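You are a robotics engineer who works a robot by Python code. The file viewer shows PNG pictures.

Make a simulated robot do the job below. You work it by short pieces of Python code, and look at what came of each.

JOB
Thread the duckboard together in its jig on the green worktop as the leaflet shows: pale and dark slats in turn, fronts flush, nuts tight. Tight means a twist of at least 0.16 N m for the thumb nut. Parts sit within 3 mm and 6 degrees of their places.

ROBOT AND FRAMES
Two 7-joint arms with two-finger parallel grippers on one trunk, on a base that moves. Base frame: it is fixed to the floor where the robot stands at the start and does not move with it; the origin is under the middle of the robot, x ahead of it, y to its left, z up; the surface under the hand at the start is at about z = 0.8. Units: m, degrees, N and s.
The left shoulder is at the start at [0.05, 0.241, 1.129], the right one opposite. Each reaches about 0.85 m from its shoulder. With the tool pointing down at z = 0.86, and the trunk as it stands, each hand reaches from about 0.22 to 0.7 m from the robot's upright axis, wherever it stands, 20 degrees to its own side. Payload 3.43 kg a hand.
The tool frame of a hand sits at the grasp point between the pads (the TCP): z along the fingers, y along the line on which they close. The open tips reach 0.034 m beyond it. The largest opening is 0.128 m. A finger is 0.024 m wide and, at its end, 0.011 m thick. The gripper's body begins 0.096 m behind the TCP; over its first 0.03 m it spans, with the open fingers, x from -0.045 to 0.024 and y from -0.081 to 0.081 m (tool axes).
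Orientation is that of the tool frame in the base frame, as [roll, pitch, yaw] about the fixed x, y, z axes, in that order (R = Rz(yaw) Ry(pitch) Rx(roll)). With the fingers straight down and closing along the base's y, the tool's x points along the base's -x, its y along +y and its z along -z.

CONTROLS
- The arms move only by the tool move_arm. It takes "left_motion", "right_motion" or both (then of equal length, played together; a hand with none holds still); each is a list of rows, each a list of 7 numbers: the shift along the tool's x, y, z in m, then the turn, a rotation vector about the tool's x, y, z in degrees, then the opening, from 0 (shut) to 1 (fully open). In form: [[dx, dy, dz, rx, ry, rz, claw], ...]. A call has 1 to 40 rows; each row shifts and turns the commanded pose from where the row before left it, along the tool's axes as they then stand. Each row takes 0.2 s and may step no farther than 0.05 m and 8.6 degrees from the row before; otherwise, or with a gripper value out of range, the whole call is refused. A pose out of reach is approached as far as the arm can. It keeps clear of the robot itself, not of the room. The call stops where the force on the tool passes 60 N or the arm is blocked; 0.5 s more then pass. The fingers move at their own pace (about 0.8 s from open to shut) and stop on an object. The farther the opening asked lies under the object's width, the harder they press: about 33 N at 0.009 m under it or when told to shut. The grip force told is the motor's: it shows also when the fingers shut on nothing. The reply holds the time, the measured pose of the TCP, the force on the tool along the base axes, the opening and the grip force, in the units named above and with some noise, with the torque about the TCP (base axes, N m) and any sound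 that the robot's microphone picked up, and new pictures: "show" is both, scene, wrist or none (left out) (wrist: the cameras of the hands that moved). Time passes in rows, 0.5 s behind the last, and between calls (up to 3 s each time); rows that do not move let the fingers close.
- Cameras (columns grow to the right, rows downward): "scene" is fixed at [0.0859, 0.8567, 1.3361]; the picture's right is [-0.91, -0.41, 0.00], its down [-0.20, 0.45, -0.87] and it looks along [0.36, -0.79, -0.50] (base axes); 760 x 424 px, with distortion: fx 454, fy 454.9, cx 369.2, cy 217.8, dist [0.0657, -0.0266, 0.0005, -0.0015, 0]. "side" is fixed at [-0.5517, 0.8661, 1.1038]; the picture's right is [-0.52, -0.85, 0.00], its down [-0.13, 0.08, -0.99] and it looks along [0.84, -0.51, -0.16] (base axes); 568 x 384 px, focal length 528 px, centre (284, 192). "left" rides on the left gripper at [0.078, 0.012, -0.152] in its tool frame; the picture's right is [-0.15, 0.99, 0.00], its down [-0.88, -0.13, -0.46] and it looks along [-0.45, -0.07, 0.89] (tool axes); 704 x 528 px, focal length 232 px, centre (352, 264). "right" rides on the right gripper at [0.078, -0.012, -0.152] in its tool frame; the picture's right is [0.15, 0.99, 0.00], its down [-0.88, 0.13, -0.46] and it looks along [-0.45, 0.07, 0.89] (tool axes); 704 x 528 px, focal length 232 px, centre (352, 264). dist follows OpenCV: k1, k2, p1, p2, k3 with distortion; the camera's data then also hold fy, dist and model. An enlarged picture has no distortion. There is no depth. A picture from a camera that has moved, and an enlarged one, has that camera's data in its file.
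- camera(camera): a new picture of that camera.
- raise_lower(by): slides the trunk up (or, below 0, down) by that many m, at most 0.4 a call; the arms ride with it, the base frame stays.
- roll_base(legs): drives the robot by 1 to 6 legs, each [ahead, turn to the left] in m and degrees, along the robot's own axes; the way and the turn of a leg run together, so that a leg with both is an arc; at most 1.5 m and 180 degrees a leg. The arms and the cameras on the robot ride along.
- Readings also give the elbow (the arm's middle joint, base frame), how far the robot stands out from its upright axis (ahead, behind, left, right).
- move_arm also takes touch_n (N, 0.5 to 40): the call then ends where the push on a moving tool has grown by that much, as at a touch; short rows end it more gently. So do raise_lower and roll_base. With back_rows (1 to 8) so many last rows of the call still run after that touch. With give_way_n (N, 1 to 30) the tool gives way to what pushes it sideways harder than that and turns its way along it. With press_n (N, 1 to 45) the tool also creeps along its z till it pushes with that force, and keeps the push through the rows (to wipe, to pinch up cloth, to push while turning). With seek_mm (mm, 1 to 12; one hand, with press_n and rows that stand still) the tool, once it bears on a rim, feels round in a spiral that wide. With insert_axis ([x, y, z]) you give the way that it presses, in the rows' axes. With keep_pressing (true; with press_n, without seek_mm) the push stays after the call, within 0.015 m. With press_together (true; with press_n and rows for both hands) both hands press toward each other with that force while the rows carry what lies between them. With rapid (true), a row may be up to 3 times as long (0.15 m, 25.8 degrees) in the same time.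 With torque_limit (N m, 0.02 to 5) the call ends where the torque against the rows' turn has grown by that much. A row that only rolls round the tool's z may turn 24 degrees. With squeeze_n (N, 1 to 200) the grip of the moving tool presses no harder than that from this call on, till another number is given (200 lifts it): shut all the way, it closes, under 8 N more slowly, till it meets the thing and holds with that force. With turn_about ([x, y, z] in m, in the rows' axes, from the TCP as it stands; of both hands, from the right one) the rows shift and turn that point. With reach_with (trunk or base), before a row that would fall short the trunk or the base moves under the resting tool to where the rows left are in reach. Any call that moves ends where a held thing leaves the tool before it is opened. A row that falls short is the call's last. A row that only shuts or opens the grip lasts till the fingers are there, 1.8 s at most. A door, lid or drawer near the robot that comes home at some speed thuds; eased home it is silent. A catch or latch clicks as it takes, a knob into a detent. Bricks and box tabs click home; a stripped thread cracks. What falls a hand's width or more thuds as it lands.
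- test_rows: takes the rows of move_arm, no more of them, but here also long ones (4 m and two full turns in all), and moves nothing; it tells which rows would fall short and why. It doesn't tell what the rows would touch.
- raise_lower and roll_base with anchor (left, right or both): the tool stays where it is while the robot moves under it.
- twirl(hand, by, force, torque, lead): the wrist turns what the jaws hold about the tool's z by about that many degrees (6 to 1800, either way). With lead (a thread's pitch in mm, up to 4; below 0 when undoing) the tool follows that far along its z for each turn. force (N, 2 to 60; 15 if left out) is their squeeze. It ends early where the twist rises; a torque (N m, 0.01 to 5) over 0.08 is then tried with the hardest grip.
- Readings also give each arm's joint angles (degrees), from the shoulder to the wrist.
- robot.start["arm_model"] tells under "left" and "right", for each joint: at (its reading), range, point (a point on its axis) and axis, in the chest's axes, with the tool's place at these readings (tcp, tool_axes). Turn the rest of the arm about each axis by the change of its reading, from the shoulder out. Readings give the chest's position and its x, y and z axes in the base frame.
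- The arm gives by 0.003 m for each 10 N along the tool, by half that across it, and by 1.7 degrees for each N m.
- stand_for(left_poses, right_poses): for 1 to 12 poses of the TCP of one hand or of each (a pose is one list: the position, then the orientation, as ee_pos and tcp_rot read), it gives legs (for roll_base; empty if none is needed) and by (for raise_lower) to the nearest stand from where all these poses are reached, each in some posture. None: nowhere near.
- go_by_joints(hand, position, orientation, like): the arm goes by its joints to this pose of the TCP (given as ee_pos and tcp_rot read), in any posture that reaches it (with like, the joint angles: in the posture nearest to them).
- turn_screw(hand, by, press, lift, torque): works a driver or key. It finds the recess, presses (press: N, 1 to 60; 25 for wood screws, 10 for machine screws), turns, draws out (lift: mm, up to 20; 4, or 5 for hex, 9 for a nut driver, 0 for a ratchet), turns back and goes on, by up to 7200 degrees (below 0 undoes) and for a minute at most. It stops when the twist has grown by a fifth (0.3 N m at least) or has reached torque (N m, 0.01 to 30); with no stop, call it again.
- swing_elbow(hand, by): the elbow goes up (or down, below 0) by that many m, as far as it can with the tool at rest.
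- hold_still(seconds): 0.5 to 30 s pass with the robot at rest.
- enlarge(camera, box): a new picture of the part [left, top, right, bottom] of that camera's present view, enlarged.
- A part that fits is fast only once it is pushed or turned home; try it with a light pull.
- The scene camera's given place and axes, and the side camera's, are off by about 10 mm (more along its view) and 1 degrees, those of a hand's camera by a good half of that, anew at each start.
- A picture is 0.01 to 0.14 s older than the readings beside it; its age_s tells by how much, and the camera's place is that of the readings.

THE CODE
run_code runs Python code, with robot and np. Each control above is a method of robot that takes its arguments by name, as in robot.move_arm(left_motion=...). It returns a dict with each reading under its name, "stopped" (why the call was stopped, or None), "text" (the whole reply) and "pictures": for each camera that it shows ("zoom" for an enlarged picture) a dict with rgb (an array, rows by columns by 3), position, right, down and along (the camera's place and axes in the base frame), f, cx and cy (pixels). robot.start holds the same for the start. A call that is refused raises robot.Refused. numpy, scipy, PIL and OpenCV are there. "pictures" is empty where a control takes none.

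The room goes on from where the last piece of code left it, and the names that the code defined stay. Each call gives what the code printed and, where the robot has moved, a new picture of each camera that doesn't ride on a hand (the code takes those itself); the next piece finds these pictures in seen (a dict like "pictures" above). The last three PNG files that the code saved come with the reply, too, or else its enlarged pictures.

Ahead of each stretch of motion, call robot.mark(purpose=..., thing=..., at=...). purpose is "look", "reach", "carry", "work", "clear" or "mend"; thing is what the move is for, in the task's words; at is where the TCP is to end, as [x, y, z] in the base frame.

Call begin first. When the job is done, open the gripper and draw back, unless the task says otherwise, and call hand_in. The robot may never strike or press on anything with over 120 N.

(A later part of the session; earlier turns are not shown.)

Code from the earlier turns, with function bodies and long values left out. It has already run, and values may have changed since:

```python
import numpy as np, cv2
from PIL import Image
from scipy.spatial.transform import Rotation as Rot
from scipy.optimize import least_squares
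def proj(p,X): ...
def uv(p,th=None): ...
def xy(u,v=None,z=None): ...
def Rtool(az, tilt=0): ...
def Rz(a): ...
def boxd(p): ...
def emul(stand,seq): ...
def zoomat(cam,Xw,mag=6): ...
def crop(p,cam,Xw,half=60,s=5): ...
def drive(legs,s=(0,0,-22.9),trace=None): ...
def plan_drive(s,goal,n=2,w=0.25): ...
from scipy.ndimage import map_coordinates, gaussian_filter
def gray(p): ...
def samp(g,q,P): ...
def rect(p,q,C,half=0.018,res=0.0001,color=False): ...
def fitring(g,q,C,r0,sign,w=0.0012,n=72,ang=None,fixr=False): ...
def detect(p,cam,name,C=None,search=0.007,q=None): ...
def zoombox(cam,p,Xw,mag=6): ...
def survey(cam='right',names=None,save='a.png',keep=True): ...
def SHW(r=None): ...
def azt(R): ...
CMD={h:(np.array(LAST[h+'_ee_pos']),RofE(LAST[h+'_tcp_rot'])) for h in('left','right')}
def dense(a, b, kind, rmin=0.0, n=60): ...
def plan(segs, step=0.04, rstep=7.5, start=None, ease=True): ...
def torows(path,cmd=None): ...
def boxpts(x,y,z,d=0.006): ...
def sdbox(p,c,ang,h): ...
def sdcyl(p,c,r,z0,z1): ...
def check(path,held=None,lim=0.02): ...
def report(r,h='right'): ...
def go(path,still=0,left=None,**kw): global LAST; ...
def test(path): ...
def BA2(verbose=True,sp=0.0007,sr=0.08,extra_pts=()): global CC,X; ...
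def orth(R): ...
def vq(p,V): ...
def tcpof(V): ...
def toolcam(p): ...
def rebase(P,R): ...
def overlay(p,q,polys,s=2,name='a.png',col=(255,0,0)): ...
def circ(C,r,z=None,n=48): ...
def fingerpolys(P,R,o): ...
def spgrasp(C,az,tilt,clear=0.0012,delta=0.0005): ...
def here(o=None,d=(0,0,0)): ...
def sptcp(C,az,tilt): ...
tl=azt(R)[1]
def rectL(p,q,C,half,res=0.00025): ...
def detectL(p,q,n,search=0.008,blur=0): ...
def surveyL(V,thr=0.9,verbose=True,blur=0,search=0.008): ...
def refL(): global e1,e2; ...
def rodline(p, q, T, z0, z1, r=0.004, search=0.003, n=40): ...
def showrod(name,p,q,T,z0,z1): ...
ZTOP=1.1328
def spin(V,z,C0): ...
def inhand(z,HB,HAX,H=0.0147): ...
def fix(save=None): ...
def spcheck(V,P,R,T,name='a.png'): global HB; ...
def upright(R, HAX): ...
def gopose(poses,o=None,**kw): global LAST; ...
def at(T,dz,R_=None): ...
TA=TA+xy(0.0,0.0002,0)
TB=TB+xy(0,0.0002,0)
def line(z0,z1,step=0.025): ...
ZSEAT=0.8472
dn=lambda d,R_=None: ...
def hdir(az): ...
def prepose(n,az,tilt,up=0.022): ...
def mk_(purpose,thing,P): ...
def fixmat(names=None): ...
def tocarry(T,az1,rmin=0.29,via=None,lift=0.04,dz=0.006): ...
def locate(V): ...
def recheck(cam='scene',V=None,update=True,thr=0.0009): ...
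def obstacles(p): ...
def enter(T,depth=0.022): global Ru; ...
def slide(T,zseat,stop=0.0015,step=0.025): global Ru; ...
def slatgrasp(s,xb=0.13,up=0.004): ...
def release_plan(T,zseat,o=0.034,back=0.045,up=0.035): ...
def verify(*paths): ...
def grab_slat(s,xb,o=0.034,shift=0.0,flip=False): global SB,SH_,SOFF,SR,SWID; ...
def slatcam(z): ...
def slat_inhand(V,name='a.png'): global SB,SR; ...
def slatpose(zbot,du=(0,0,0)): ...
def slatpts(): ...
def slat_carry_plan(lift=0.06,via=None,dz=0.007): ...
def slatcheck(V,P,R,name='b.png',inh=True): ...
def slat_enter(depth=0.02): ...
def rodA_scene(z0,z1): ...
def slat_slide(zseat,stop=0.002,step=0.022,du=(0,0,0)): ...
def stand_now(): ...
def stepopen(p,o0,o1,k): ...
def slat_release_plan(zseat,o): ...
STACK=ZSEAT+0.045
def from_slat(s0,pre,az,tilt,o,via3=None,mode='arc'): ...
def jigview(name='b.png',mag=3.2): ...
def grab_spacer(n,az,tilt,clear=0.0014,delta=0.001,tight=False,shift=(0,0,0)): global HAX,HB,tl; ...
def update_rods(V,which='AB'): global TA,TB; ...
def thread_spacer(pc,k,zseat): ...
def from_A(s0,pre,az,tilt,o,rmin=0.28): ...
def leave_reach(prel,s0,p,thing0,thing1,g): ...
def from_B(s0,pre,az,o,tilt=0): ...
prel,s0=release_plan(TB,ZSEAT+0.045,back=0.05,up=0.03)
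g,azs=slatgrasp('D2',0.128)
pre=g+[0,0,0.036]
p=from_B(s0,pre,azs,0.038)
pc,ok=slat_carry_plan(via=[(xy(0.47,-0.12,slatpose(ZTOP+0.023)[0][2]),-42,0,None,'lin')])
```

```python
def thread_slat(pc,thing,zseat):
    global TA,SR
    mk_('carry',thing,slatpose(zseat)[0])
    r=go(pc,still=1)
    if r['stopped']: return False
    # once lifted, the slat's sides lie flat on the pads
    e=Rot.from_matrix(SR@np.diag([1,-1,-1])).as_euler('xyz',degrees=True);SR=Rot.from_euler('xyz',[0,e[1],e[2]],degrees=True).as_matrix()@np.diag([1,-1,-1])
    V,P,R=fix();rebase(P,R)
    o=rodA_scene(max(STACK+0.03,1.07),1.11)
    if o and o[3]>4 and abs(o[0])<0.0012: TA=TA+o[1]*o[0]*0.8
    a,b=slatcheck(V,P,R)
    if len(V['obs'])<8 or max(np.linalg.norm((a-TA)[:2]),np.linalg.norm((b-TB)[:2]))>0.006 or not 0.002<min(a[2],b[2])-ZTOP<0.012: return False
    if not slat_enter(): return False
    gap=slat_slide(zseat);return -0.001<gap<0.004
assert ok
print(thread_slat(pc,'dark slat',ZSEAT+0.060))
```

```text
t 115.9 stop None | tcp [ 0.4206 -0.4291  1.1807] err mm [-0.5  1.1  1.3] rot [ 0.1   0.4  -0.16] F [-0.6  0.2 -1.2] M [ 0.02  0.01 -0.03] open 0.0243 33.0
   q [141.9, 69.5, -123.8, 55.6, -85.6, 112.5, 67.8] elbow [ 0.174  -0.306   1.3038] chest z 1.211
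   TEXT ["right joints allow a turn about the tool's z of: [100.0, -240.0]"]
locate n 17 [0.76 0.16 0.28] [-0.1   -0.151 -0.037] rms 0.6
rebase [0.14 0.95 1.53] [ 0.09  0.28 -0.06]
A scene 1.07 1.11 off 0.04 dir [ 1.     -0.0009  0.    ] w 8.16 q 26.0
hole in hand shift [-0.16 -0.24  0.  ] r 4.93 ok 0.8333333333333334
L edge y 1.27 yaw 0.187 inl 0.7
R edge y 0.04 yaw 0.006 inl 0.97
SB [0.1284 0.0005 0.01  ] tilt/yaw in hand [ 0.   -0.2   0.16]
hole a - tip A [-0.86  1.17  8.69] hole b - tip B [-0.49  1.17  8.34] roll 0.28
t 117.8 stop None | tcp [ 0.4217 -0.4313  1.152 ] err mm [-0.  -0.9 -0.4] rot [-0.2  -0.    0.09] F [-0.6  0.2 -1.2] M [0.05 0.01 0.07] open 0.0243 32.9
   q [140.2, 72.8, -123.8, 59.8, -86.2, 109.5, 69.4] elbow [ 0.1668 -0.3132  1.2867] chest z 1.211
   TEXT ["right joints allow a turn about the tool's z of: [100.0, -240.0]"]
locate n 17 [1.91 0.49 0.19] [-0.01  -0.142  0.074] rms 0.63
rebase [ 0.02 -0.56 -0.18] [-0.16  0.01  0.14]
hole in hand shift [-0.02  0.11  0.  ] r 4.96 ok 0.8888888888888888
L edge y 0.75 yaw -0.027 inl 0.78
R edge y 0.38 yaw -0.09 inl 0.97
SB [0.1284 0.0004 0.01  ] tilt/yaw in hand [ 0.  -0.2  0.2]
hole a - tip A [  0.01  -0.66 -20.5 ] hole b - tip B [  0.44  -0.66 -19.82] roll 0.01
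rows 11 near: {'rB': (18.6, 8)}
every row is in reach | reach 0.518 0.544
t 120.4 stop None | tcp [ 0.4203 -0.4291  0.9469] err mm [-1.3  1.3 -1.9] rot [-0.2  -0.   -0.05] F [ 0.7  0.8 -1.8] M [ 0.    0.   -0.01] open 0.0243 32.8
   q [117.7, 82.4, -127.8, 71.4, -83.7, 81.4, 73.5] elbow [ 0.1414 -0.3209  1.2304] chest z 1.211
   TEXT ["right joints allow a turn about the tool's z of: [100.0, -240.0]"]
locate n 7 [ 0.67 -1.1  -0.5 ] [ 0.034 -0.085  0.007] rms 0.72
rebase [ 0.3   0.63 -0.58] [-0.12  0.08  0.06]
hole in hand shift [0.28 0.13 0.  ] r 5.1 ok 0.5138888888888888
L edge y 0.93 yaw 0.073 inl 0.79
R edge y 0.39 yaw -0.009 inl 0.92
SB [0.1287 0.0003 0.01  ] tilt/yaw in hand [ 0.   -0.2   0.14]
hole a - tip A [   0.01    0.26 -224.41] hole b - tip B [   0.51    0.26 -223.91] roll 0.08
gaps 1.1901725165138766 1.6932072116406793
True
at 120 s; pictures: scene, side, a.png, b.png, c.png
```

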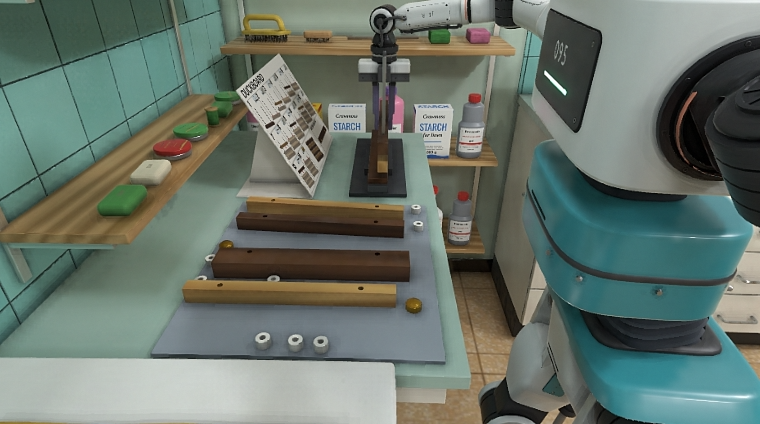

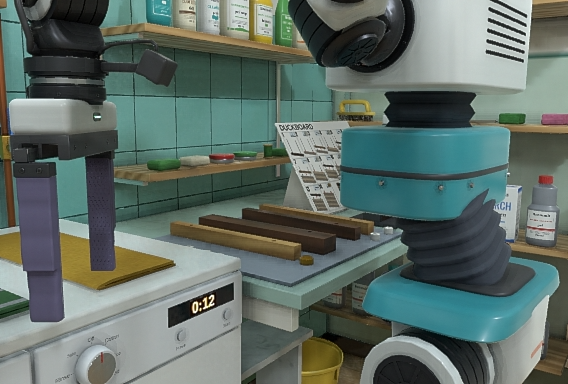

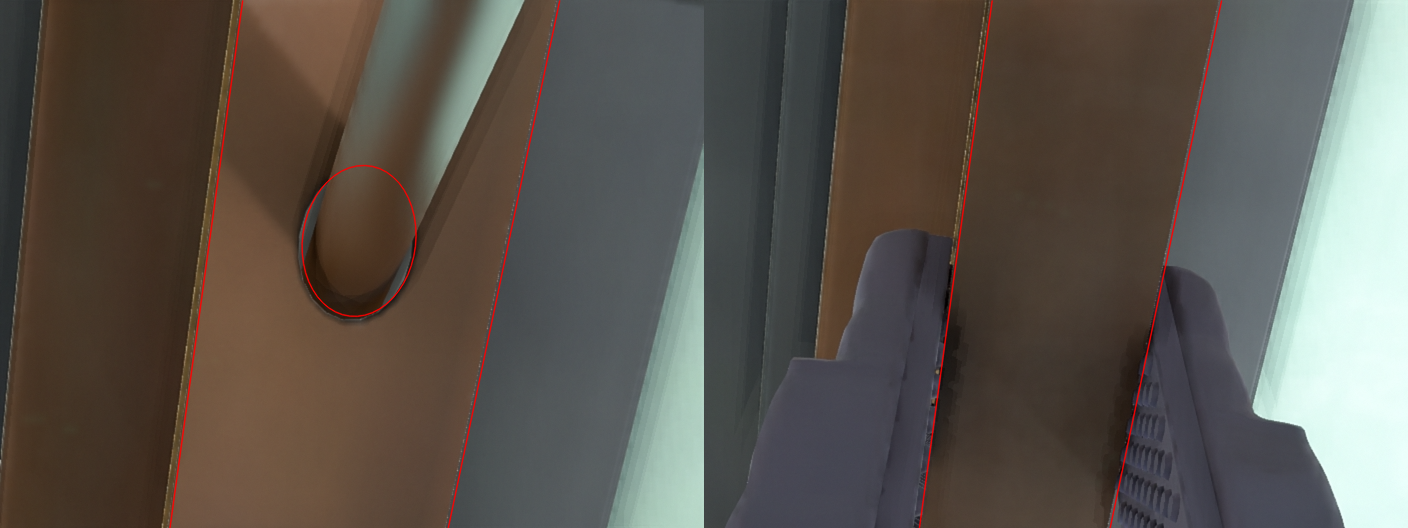

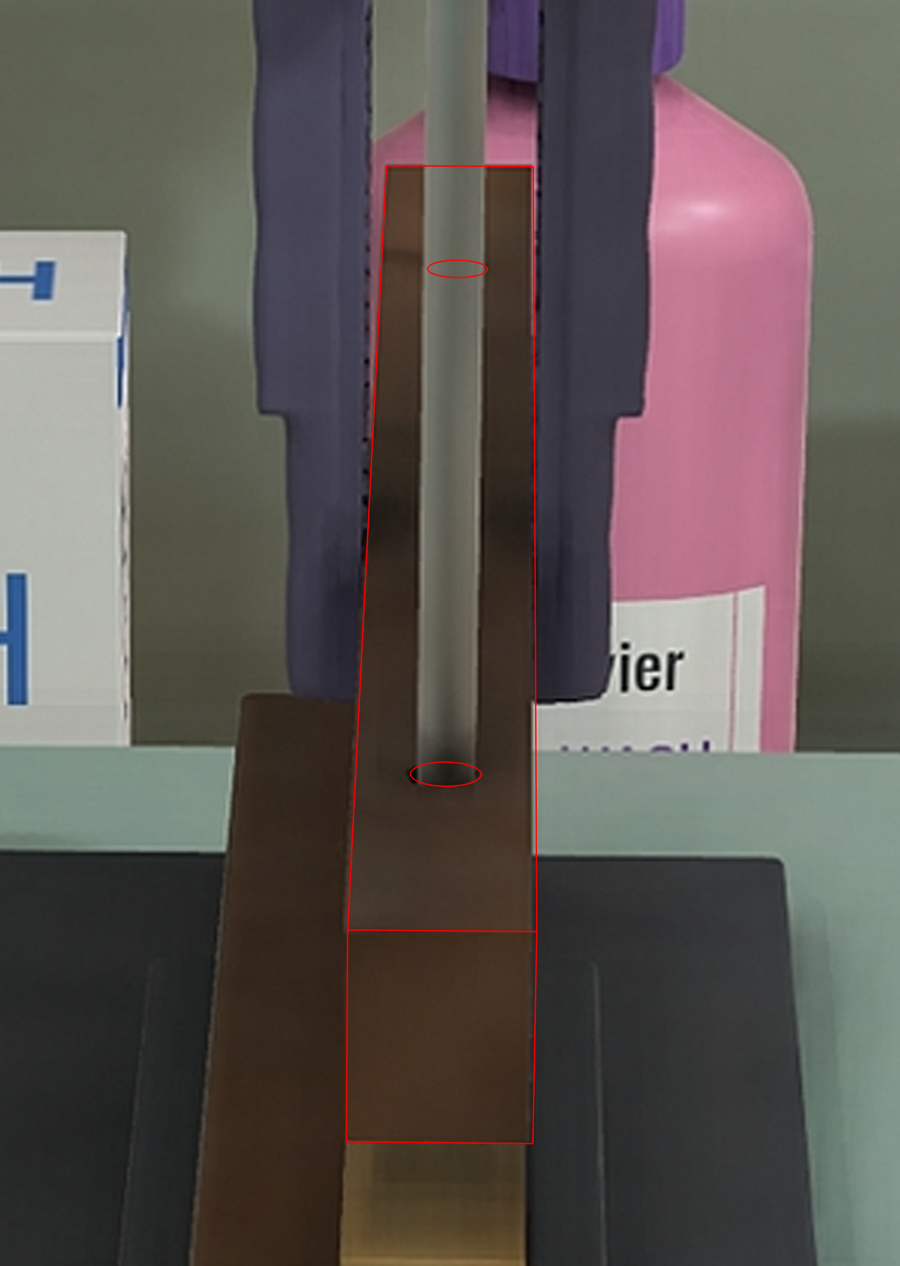

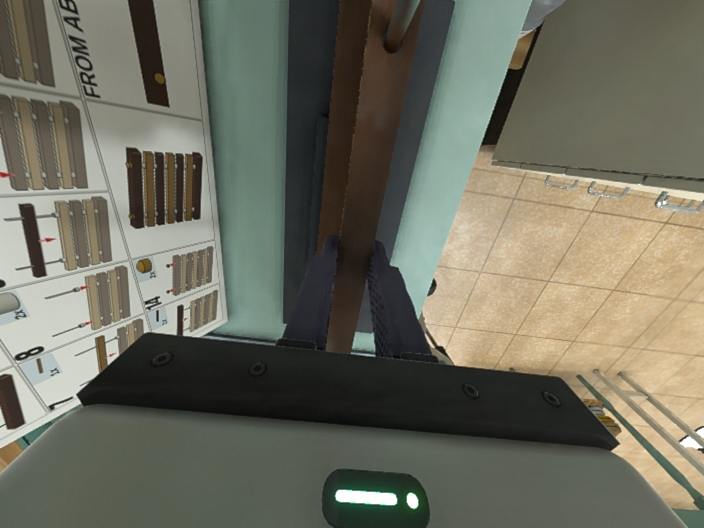

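```python
import inspect
_src_note='prefer the edge that agrees with the hole'
def slat_inhand(V,name='a.png'):
    global SB,SR
    p0=V['p0'];P,R=tcpof(V)
    z=zoombox('right',p0,P+R@SB);q=slatcam(z);g=gaussian_filter(gray(z),0.7)
    C,r,ok,s_=fitring(g,q,np.zeros(3),0.0049,+1,w=0.002);print('hole in hand shift',np.round(C*1000,2),'r',round(r*1000,2),'ok',ok)
    if ok<0.7: C=np.zeros(3)
    zs=[z,zoombox('right',p0,P+R@(SB+SR@[-0.055,0,0])),zoombox('right',p0,P+R@(SB+SR@[-0.11,0,0]))]
    res=[]
    for side,y0 in(('L',SOFF+SWID/2),('R',SOFF-SWID/2)):
        pts_=[]
        for zz in zs:
            qq=slatcam(zz);xs=np.arange(-0.115,0.015,0.002);ys=y0+np.arange(-0.0015,0.0015,0.00002)
            Pp=np.stack(list(np.meshgrid(xs,ys,indexing='ij'))+[np.zeros((len(xs),len(ys)))],-1);w=proj(qq,Pp)
            k=((w[...,0]>3)&(w[...,0]<701)&(w[...,1]>3)&(w[...,1]<525)).all(1)
            if k.sum()==0: continue
            gg=np.sqrt(sum(gaussian_filter(samp(zz['rgb'][...,c].astype(np.float32),qq,Pp[k]),(0,5),order=(0,1),mode='nearest')**2 for c in range(3)))
            pts_+=list(zip(xs[k],ys[gg.argmax(1)]))
        pts_=np.array(pts_)*1000;f=least_squares(lambda c:c[0]+c[1]*pts_[:,0]-pts_[:,1],[np.median(pts_[:,1]),0],loss='cauchy',f_scale=0.05)
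        inl=np.mean(np.abs(f.fun)<0.1);dy=f.x[0]-y0*1000;res.append((f.x[1],inl**4*np.exp(-((dy-C[1]*1000)/0.35)**2)))
        print(side,'edge y',round(dy,2),'yaw',round(np.degrees(f.x[1]),3),'inl',round(inl,2))
    res=np.array(res);yaw=(res[:,0]@res[:,1])/(res[:,1].sum()+0.02)
    SB=SB+SR@C;SR=SR@Rz(yaw);print('SB',SB,'tilt/yaw in hand',np.round(Rot.from_matrix(SR@np.diag([1,-1,-1])).as_euler('xyz',degrees=True),2))
    ims=[]
    for zz in (zs[0],zs[2]):
        pl=[circ(np.zeros(3),0.0049)]+[np.array([[-0.2,y,0],[0.03,y,0]]) for y in(SOFF+SWID/2,SOFF-SWID/2)]
        ims.append(overlay(zz,slatcam(zz),pl,1,None))
    if name: Image.fromarray(np.hstack(ims)).save(name)
def slat_release_plan(zseat,o):
    P,R=CMD['right'];gap=(P+R@(SB+SR@[-0.12,0,0]))[2]-SH_-zseat
    Pd=P-[0,0,max(gap-0.0002,0)];az0,t0=azt(R);B=Pd+[0,0,0.045]
    pb=plan([(B,az0,t0,o,'lin')],start=(Pd,az0,t0,o),step=0.03)
    return np.vstack([np.r_[Pd,az0,t0,0],np.r_[Pd,az0,t0,o],pb]),(B,az0,t0,o)
STACK=ZSEAT+0.09
prel,s0=slat_release_plan(ZSEAT+0.060,0.035)
g,pre=prepose('S7',18,40,0.022)
p=from_slat(s0,pre,18,40,0.030,via3=(xy(0.43,-0.13,1.04),-22,12,None,'lin'));check(p,lim=0.045);check(np.array([np.r_[pre,18,40,0.03],np.r_[g,18,40,0.03]]),lim=0.04);print(verify(prel,p,np.r_[g,18,40,0.03][None]))
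print(np.array([np.r_[uv(w),w[3:5],uv(w[:3]-0.236*Rtool(w[3],w[4])[:,2])] for w in p])[10:])
```

```text
rows 24 near: {'rB': (33.4, 0), 'stack': (38.2, 0), 'rA': (23.6, 5), 'P2': (44.7, 20), 'S7': (9.1, 23), 'washer': (21.9, 23), 'S8': (22.8, 23), 'mat': (23.2, 23)}
rows 2 near: {'S7': (4.0, 1), 'S8': (7.4, 1), 'washer': (21.9, 0), 'mat': (1.2, 1)}
every row is in reach | reach 0.298 0.518
True
[[  0.423   -0.1442   1.0438 -25.2013  11.1866   0.3816  -0.1247   1.2753]
 [  0.445   -0.1129   1.0303 -19.6599  13.6589   0.3925  -0.0941   1.2596]
 [  0.4681  -0.0819   1.0144 -15.664   16.4352   0.4039  -0.0638   1.2408]
 [  0.4878  -0.0482   0.9992 -11.7396  19.1823   0.4119  -0.0324   1.2221]
 [  0.5036  -0.0122   0.9847  -7.864   21.8952   0.4164  -0.0002   1.2037]
 [  0.5154   0.0255   0.9709  -4.0368  24.5743   0.4175   0.0324   1.1855]
 [  0.5231   0.0645   0.9576  -0.257   27.2201   0.4152   0.0649   1.1675]
 [  0.5266   0.1042   0.945    3.4761  29.8333   0.4094   0.0971   1.1498]
 [  0.5259   0.1443   0.933    7.1637  32.4146   0.4004   0.1285   1.1322]
 [  0.5211   0.1843   0.9215  10.807   34.9649   0.3883   0.1589   1.1149]
 [  0.5122   0.2237   0.9105  14.4074  37.4851   0.3731   0.188    1.0978]
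 [  0.5022   0.2555   0.8973  17.3386  39.537    0.3587   0.2107   1.0793]
 [  0.4996   0.2626   0.8749  18.      40.       0.3553   0.2157   1.0557]
 [  0.4996   0.2626   0.8649  18.      40.       0.3553   0.2157   1.0457]]
at 120 s; pictures: scene, side
```

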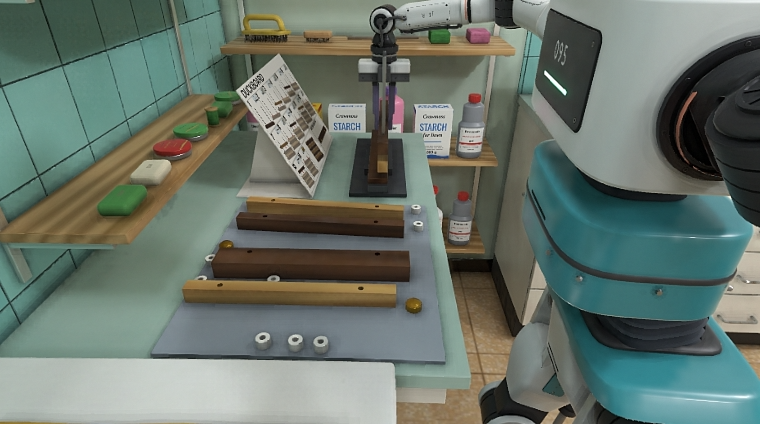

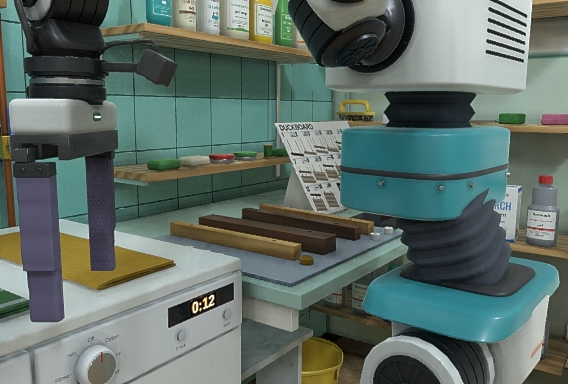

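```python
V=leave_reach(prel,s0,p,'dark slat','spacer',g)
if grab_spacer('S7',18,40):
    recheck();pc,ok=tocarry(TA+xy(0.002,0,0),-20,lift=0.05,via=[(sptcp(xy(0.425,-0.19,1.165),-8,tl),-8,tl,None,'arc',0.30)])
```

```text
rows 5 near: {'rB': (19.4, 0), 'stack': (-1.8, 0)}
rows 24 near: {'rB': (33.4, 0), 'stack': (38.2, 0), 'rA': (23.6, 5), 'washer': (21.9, 23), 'S7': (9.1, 23), 'S8': (22.8, 23), 'mat': (23.2, 23)}
every row is in reach | reach 0.298 0.518
t 122.4 stop None | tcp [ 0.4207 -0.4301  0.9919] err mm [-1.1 -0.3 -0.1] rot [-0.08  0.   -0.11] F [-0.2 -0.6  0.2] M [ 0.01 -0.01  0.01] open 0.0354 0.1
   q [121.8, 82.9, -123.7, 71.6, -86.1, 89.1, 73.7] elbow [ 0.1386 -0.32    1.2313] chest z 1.211
   TEXT ["right joints allow a turn about the tool's z of: [90.0, -240.0]"]
t 127.8 stop None | tcp [0.5023 0.2618 0.8661] err mm [ 2.7 -0.8  1.2] rot [-0.06  0.19 -0.6 ] F [-0.  -0.1  0.2] M [-0.01  0.    0.01] open 0.0303 0.1
   q [86.3, 4.9, -118.9, 111.0, -148.1, 70.0, 106.4] elbow [ 0.4163 -0.0449  1.1845] chest z 1.2113
   TEXT ["right joints allow a turn about the tool's z of: [100.0, -90.0]"]
['S7', 'S8', 'S9', 'S10', 'S11', 'Wb', 'P2b']
locate n 7 [-0.04  1.92  0.19] [ 0.091 -0.005  0.023] rms 0.36
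rebase [ 3.9  -0.34  1.33] [-0.06  0.04 -0.48]
rows 4 near: {'S7': (4.0, 3), 'mat': (1.4, 3), 'S8': (8.0, 3)}
t 129.6 stop None | tcp [0.4983 0.2632 0.8424] err mm [-0.8  0.7 -0.7] rot [-0.   0.   0.5] F [-0.3  0.   0.1] M [-0.01  0.02  0.03] open 0.0209 32.7
   q [83.5, 4.0, -121.4, 109.0, -151.7, 68.6, 107.4] elbow [ 0.4133 -0.0414  1.1669] chest z 1.2117
   TEXT ["right joints allow a turn about the tool's z of: [90.0, -80.0]"]
['S9', 'S10', 'S11', 'P2b']
locate n 4 [0.51 1.84 0.75] [ 0.011 -0.037  0.049] rms 0.33
rebase [-0.11  1.11 -0.74] [-0.06  0.06  0.52]
moved by [0.13 1.63 0.  ] ok 0.75 corner over mat 0.6
in-hand shift 0.4 0.0 score 2.15
HB [-0.0116 -0.0003  0.0362]
{'S8': [0.1, -0.0], 'S9': [0.0, 0.1], 'S10': [0.1, -0.1], 'P1a': [0.0, 0.0], 'P1b': [0.0, 0.1], 'D1a': [-0.0, -0.0], 'D1b': [0.0, -0.0], 'Wb': [0.0, -0.0], 'P2b': [-0.0, 0.0]}
rows 23 near: {'mat': (19.9, 0), 'rA': (9.4, 22)}
every row is in reach
reach 0.272 0.378
at 130 s; pictures: scene, side, b.png, a.png
```

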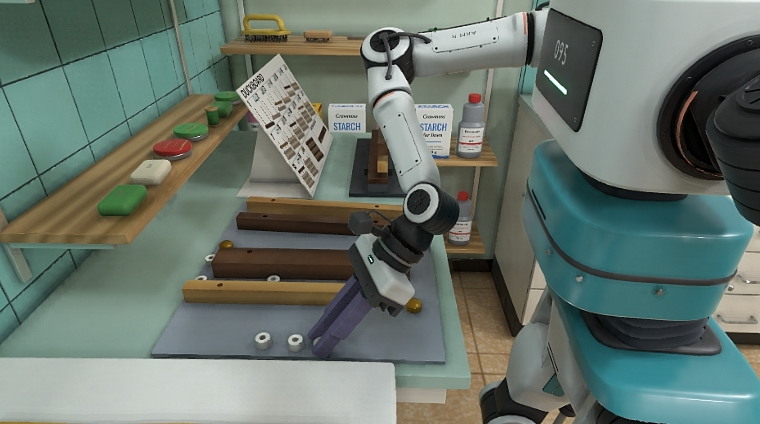

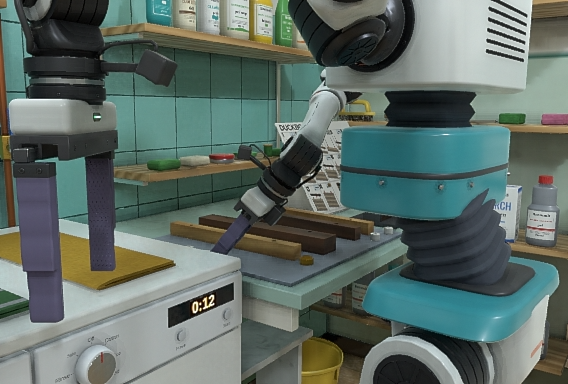

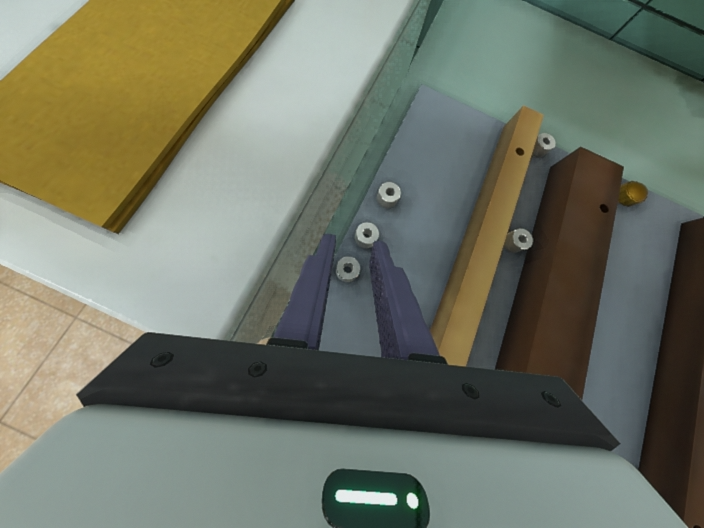

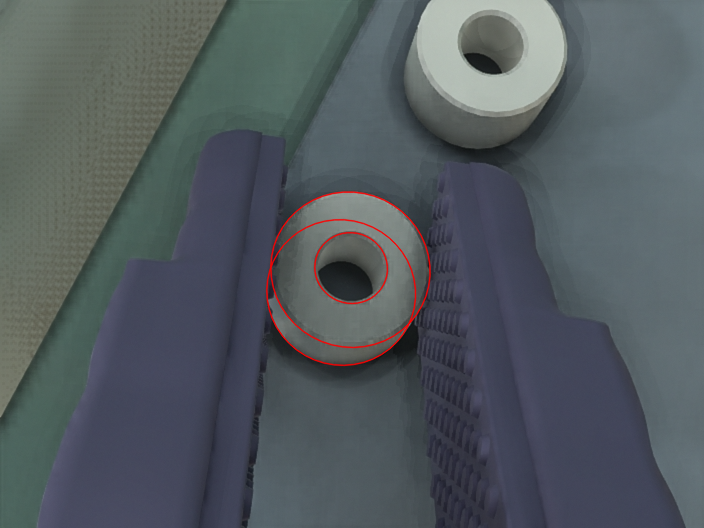

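```python
assert ok
print(thread_spacer(pc,0,ZSEAT+0.09))
```

```text
t 134.6 stop None | tcp [ 0.405  -0.3158  1.1745] err mm [-5.7 -1.6  0.5] rot [ 0.05 -0.09 -0.34] F [0.9 0.1 0.6] M [-0.02  0.03  0.  ] open 0.0209 33.1
   q [143.1, 107.4, -100.6, 123.6, -101.8, 97.6, 28.0] elbow [ 0.0407 -0.3148  1.1537] chest z 1.2126
   TEXT ["right joints allow a turn about the tool's z of: [140.0, -200.0]"]
locate n 24 [ 1.17  1.72 -0.57] [ 0.036 -0.044 -0.052] rms 0.54
rebase [-5.99 -0.77 -0.98] [ 0.05 -0.19 -0.27]
A scene 1.06 1.112 off 0.03 dir [ 1.     -0.0009  0.    ] w 8.18 q 19.7
A hand 1.0 1.08 off 0.35 dir [0.5179 0.8555 0.    ] w 8.06 q 11.4
B hand 1.06 1.112 off 0.31 dir [0.987  0.1609 0.    ] w 7.98 q 30.8
rods shift [0.04 0.24 0.37] [ 0.4223 -0.3184  1.1328] [ 0.421  -0.5584  1.1328]
in-hand shift 0.0 0.0 score 2.41
spacer - tip mm [-3.94 -1.18  5.06] axis [-0.2  -0.08]
rod 1.0 1.08 off 0.01 dir [0.5124 0.8587 0.    ] w 8.06 q 12.5
t 136.4 stop None | tcp [ 0.4087 -0.3142  1.1461] err mm [-0.  -0.5  0.1] rot [ 0.08 -0.11 -0.07] F [ 0.8 -0.4  0.1] M [-0.02 -0.04  0.  ] open 0.0209 32.9
   q [140.1, 110.3, -102.9, 125.7, -104.4, 93.2, 28.2] elbow [ 0.0322 -0.3101  1.1412] chest z 1.2126
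   TEXT ["right joints allow a turn about the tool's z of: [140.0, -200.0]"]
locate n 24 [0.76 1.18 0.01] [ 0.008 -0.047 -0.004] rms 0.53
rebase [ 0.29 -0.36 -0.61] [ 0.08 -0.22 -0.  ]
in-hand shift 0.0 0.0 score 2.34
spacer - tip mm [  0.42  -0.31 -22.56] axis [-0.22 -0.08]
rod 1.0 1.08 off -0.01 dir [0.5628 0.8266 0.    ] w 8.06 q 10.3
rows 8 near: {'rA': (6.7, 0), 'stack': (2.1, 7)}
t 138.5 stop None | tcp [ 0.4094 -0.3137  0.9736] err mm [ 0.6  0.  -0.3] rot [0.11 0.42 0.01] F [0.3 0.3 0.1] M [-0.    0.02 -0.03] open 0.0209 33.0
   q [125.2, 122.8, -123.9, 129.0, -124.8, 63.7, 29.6] elbow [-0.0279 -0.2748  1.1139] chest z 1.2126
   TEXT ["right joints allow a turn about the tool's z of: [160.0, -220.0]"]
locate n 12 [-0.23  0.27  0.48] [0.014 0.003 0.019] rms 0.39
rebase [ 0.32 -0.17 -0.5 ] [0.13 0.28 0.02]
in-hand shift 0.0 0.0 score 2.31
spacer - tip mm [ 0.15 -0.09  0.92] axis [ 0.28 -0.13]
rod 1.0 1.08 off -0.06 dir [0.5773 0.8165 0.    ] w 8.04 q 19.9
gap 0.0009207618124452699
True
at 138 s; pictures: scene, side, a.png, b.png
```

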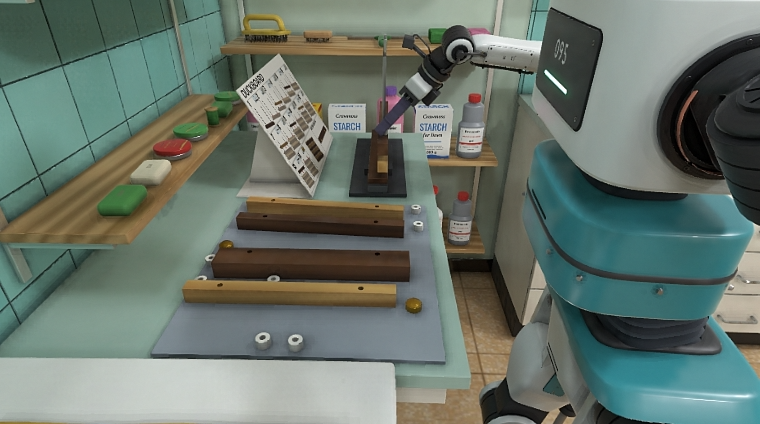

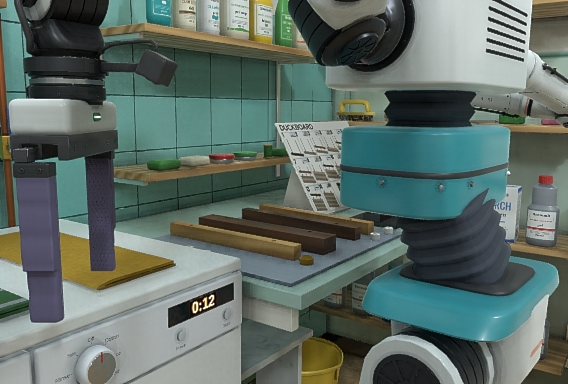

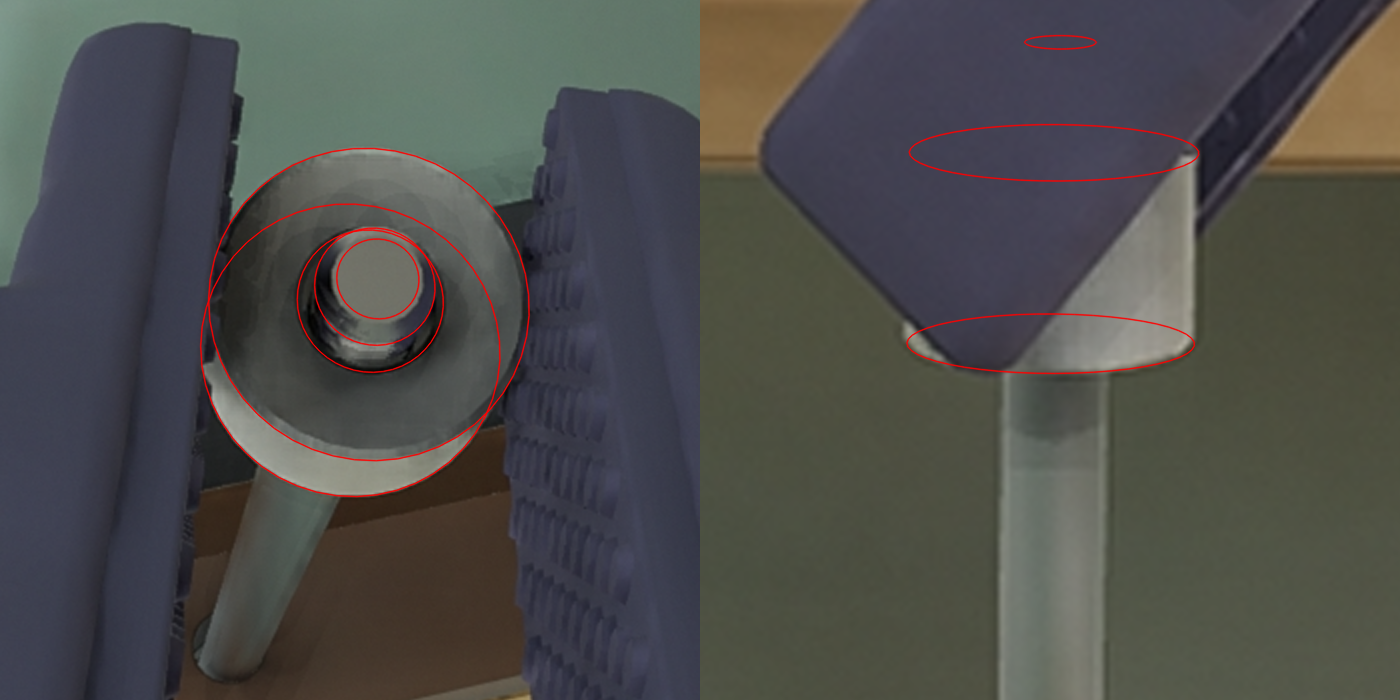

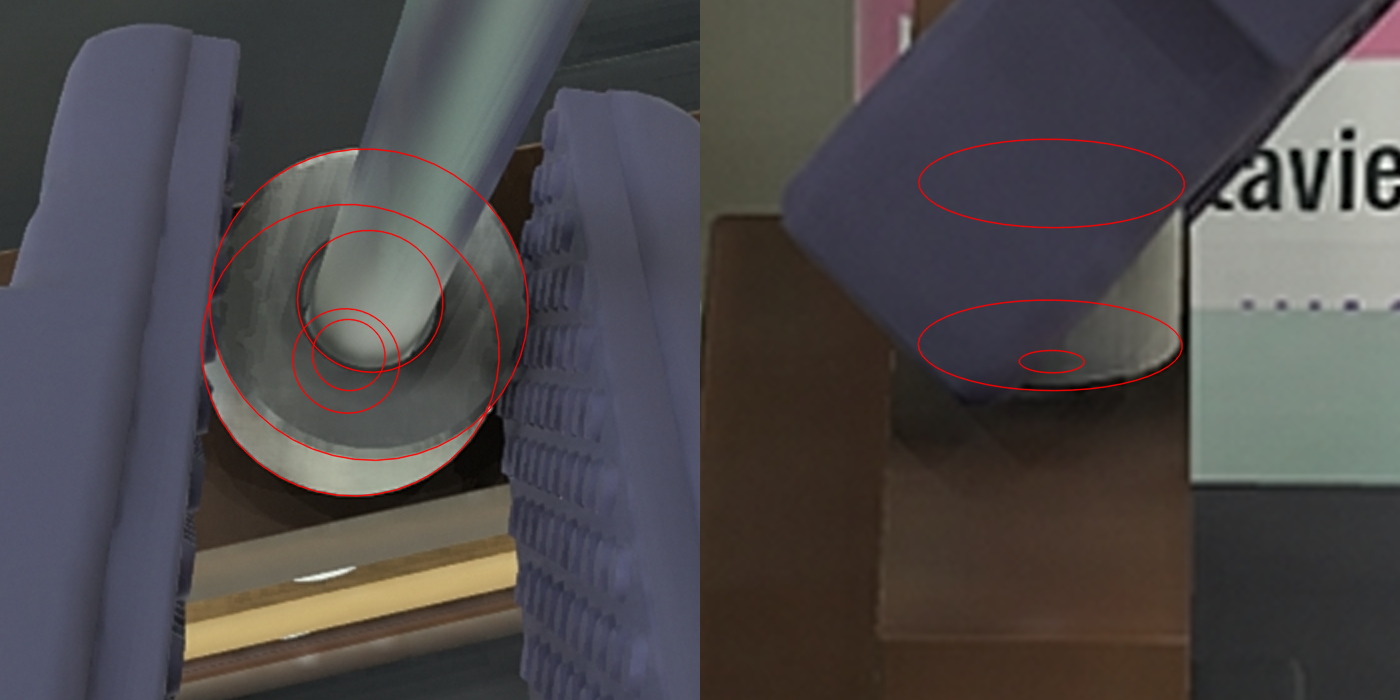

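```python
def from_A(s0,pre,az,tilt,o,rmin=0.30,viaaz=8,viat=32):
    B=s0[0];z=max(B[2]-0.01,0.925)
    p=plan([(xy(0.375,-0.21,z-0.15*(z-0.925)),viaaz,viat,None,'lin'),(pre+[0,0,0.03],az,tilt,None,'arc',rmin),(pre,az,tilt,None,'lin',0,0.6)],start=s0,step=0.042,rstep=7.8)
    return stepopen(p,s0[3],o,len(p)//2)
prel,s0=release_plan(TA,ZSEAT+0.09,back=0.05,up=0.025)
g,pre=prepose('S8',20,40,0.022);p=from_A(s0,pre,20,40,0.030)
check(p,lim=0.045);print(verify(prel,p,np.r_[g,20,40,0.03][None]))
```

```text
rows 20 near: {'rA': (30.3, 0), 'stack': (21.5, 3), 'W': (36.6, 14), 'P2': (32.7, 16), 'S8': (9.1, 19), 'washer': (24.3, 19), 'S9': (29.2, 19), 'mat': (23.2, 19)}
every row is in reach | reach 0.257 0.409
True
at 138 s; pictures: scene, side
```

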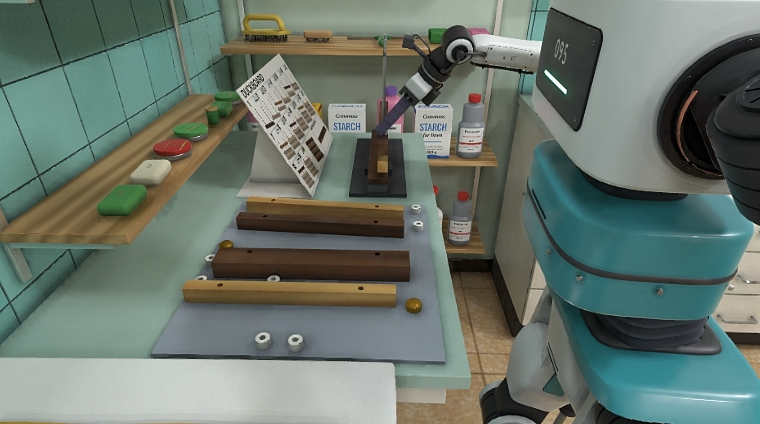

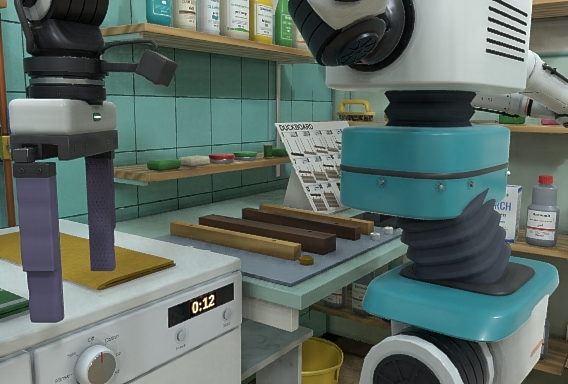

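```python
V=leave_reach(prel,s0,p,'spacer','spacer',g)
if grab_spacer('S8',20,40,clear=0.0017):
    recheck();pc,ok=tocarry(TB+xy(0.004,0.0005,0),-35,lift=0.05,dz=0.007,via=[(sptcp(xy(0.435,-0.20,1.168),-10,tl),-10,tl,None,'arc',0.31)])
```

```text
rows 5 near: {'rA': (6.7, 0), 'stack': (1.0, 0)}
rows 20 near: {'rA': (30.3, 0), 'stack': (21.5, 3), 'W': (36.6, 14), 'P2': (32.7, 16), 'S8': (9.1, 19), 'washer': (24.3, 19), 'mat': (23.2, 19), 'S9': (29.2, 19)}
every row is in reach | reach 0.257 0.4
t 140.1 stop None | tcp [ 0.3608 -0.2952  0.9981] err mm [-1.4  1.5  0.3] rot [ 0.04 -0.1   0.11] F [-0.4  0.8  0.3] M [-0.01  0.03  0.  ] open 0.0338 0.1
   q [122.3, 132.9, -113.6, 138.1, -119.7, 70.1, 24.5] elbow [-0.0713 -0.2458  1.0956] chest z 1.2108
   TEXT ["right joints allow a turn about the tool's z of: [160.0, -270.0]"]
t 144.5 stop None | tcp [0.5367 0.2588 0.8651] err mm [-1.8 -0.6  0.2] rot [-0.15 -0.27 -0.19] F [ 0.2 -0.6  0.3] M [-0.    0.04  0.  ] open 0.0299 0.0
   q [81.6, 9.5, -112.8, 106.2, -148.8, 66.6, 94.0] elbow [ 0.4105 -0.0709  1.1547] chest z 1.2085
   TEXT ["right joints allow a turn about the tool's z of: [110.0, -120.0]"]
['S9', 'S10', 'S11', 'Wb', 'P2b']
locate n 5 [0.01 1.57 0.01] [-0.008  0.068 -0.028] rms 0.45
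rebase [-0.93  0.84  0.01] [-0.23 -0.25 -0.02]
rows 4 near: {'S8': (4.0, 3), 'mat': (1.7, 3), 'S9': (17.9, 3)}
t 146.2 stop None | tcp [0.5377 0.2586 0.8439] err mm [-0.4 -0.8  0.5] rot [ 0.18  0.17 -0.01] F [0.5 0.3 0.7] M [-0.03  0.    0.01] open 0.0203 32.8
   q [78.9, 9.7, -113.9, 103.9, -151.5, 64.6, 94.2] elbow [ 0.407  -0.0725  1.1404] chest z 1.2085
   TEXT ["right joints allow a turn about the tool's z of: [100.0, -310.0]"]
['S9', 'S10', 'S11', 'Wb', 'P2b']
locate n 5 [-0.84 -0.08  0.8 ] [ 0.007  0.012 -0.032] rms 0.44
rebase [ 0.93 -0.4  -0.21] [0.1  0.13 0.04]
moved by [ 0.47 -0.19  0.  ] ok 0.4861111111111111 corner over mat 1.5
in-hand shift 0.1 0.0 score 2.12
HB [-0.0125 -0.0003  0.0365]
{'S9': [0.0, 0.1], 'S10': [0.1, -0.1], 'P1b': [0.0, 0.0], 'D1b': [0.0, -0.0], 'Wb': [0.0, -0.0], 'P2b': [-0.0, 0.0]}
rows 28 near: {'rB': (9.8, 27)}
every row is in reach
reach 0.285 0.508
at 146 s; pictures: scene, side, b.png, a.png
```

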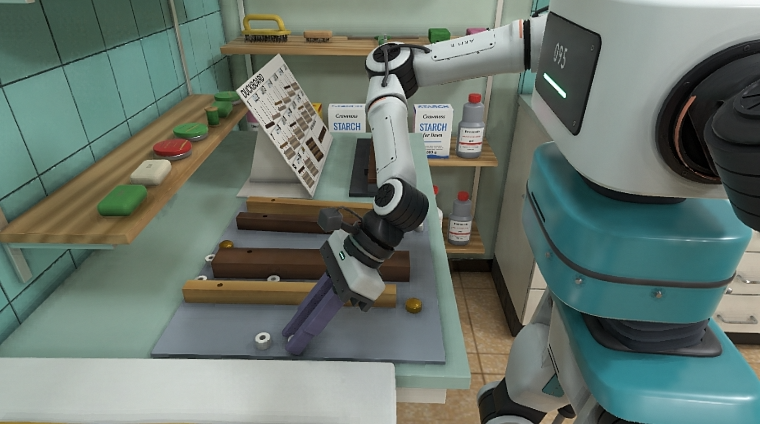

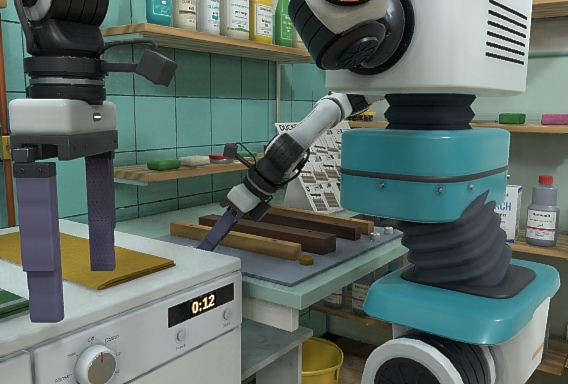

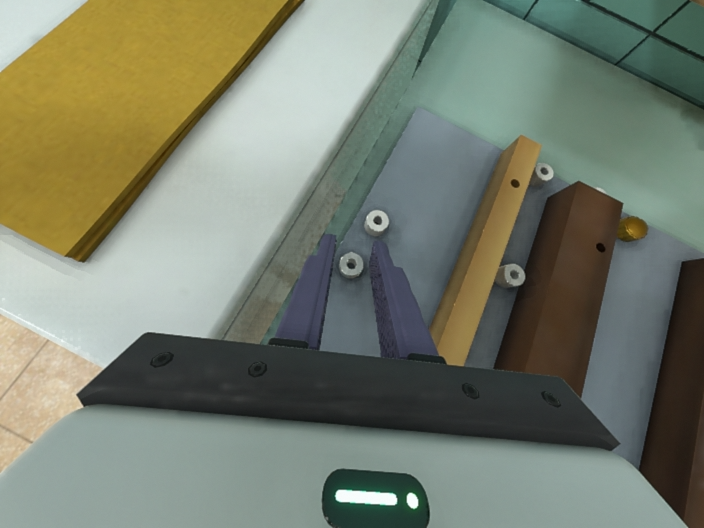

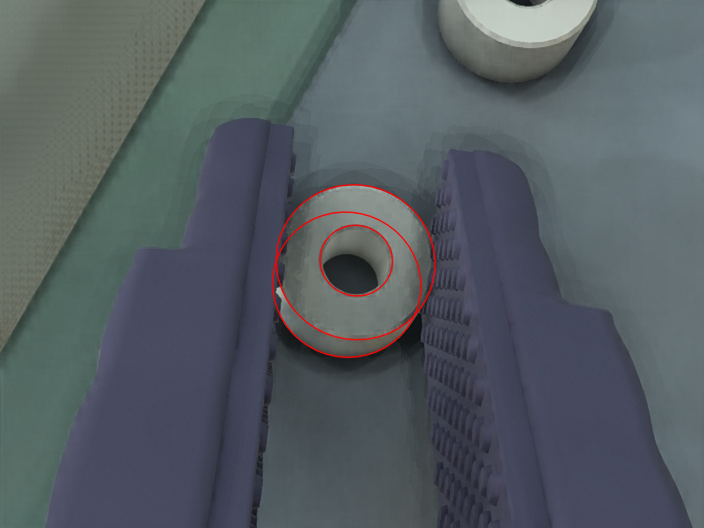

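```python
assert ok
done=thread_spacer(pc,1,ZSEAT+0.09);print(done)
if done:
    prel,s0=release_plan(TB,ZSEAT+0.09,back=0.05,up=0.025)
    g,azs=slatgrasp('P2',0.128);pre=g+[0,0,0.036];p=from_B(s0,pre,azs,0.037)
    check(p,lim=0.04);check(np.array([np.r_[pre,azs,0,0.037],np.r_[g,azs,0,0.037]]));print(verify(prel,p))
```

```text
t 152.2 stop None | tcp [ 0.4121 -0.5515  1.1758] err mm [-1.5 -1.3 -0. ] rot [-0.13  0.22  0.11] F [ 0.9 -0.3  0.3] M [0.   0.01 0.  ] open 0.0203 33.4
   q [126.9, 96.7, -92.0, 76.1, -108.3, 82.7, 5.3] elbow [ 0.0716 -0.3266  1.2032] chest z 1.2116
   TEXT ["right joints allow a turn about the tool's z of: [160.0, -170.0]"]
locate n 18 [0.52 0.58 0.41] [ 0.159 -0.044 -0.095] rms 0.65
rebase [-0.47 -0.68 -0.06] [-0.22  0.09  0.09]
A scene 1.06 1.112 off -0.0 dir [ 1.     -0.0008  0.    ] w 8.16 q 28.1
A hand 1.06 1.112 off 3.66 dir [-0.9899  0.1421  0.    ] w 8.2 q 1.4
B hand 1.0 1.08 off -0.29 dir [0.8055 0.5927 0.    ] w 8.02 q 11.6
rods shift [-0.   -0.22 -0.17] [ 0.4223 -0.3186  1.1328] [ 0.4208 -0.5586  1.1328]
in-hand shift 0.1 0.0 score 2.37
spacer - tip mm [ 3.63 -0.08  6.95] axis [0.17 0.33]
rod 1.0 1.08 off -0.0 dir [0.809  0.5879 0.    ] w 8.0 q 10.6
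t 154.0 stop None | tcp [ 0.4076 -0.5525  1.1453] err mm [-1.7 -1.5 -1.5] rot [ 0.2  -0.13 -0.07] F [ 0.8  0.  -0.1] M [ 0.01 -0.01 -0.04] open 0.0203 33.0
   q [127.8, 100.2, -96.1, 78.8, -107.4, 79.2, 5.8] elbow [ 0.0574 -0.3216  1.1857] chest z 1.2087
   TEXT ["right joints allow a turn about the tool's z of: [160.0, -170.0]"]
locate n 18 [ 0.72  0.31 -0.01] [-0.03  -0.063 -0.036] rms 0.72
rebase [-1.16 -0.25 -0.15] [ 0.19 -0.4   0.03]
in-hand shift 0.0 0.0 score 2.24
spacer - tip mm [ -0.9   -0.12 -22.09] axis [-0.4  -0.19]
rod 1.0 1.08 off -0.13 dir [0.7266 0.6871 0.    ] w 8.02 q 5.0
rows 8 near: {'rB': (6.7, 1), 'stack': (3.0, 7)}
t 156.1 stop None | tcp [ 0.4085 -0.5509  0.9742] err mm [-0.8  0.1 -0.5] rot [ 0.07  0.21 -0.06] F [2.3 0.2 0.8] M [-0.02 -0.04  0.02] open 0.0203 33.3
   q [114.7, 106.7, -115.4, 82.3, -103.5, 48.3, 10.9] elbow [ 0.0225 -0.3131  1.1749] chest z 1.2088
   TEXT ["right joints allow a turn about the tool's z of: [160.0, -180.0]"]
locate n 11 [ 0.78  1.56 -0.95] [-0.026 -0.086  0.087] rms 1.08
rebase [-0.84 -0.29 -0.35] [ 0.1   0.07 -0.01]
in-hand shift -0.1 0.0 score 2.13
spacer - tip mm [-0.81 -0.29  1.13] axis [ 0.07 -0.1 ]
rod 1.0 1.08 off -0.48 dir [0.7453 0.6667 0.    ] w 8.04 q 38.2
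gap 0.0011256344871365398
True
rows 20 near: {'stack': (19.6, 7), 'rA': (28.9, 5), 'W': (26.9, 19), 'P2': (11.6, 19), 'S10': (35.5, 19)}
rows 2 near: {'P2': (6.0, 1), 'mat': (4.0, 1)}
every row is in reach | reach 0.243 0.5
True
at 156 s; pictures: scene, side, a.png, b.png
```

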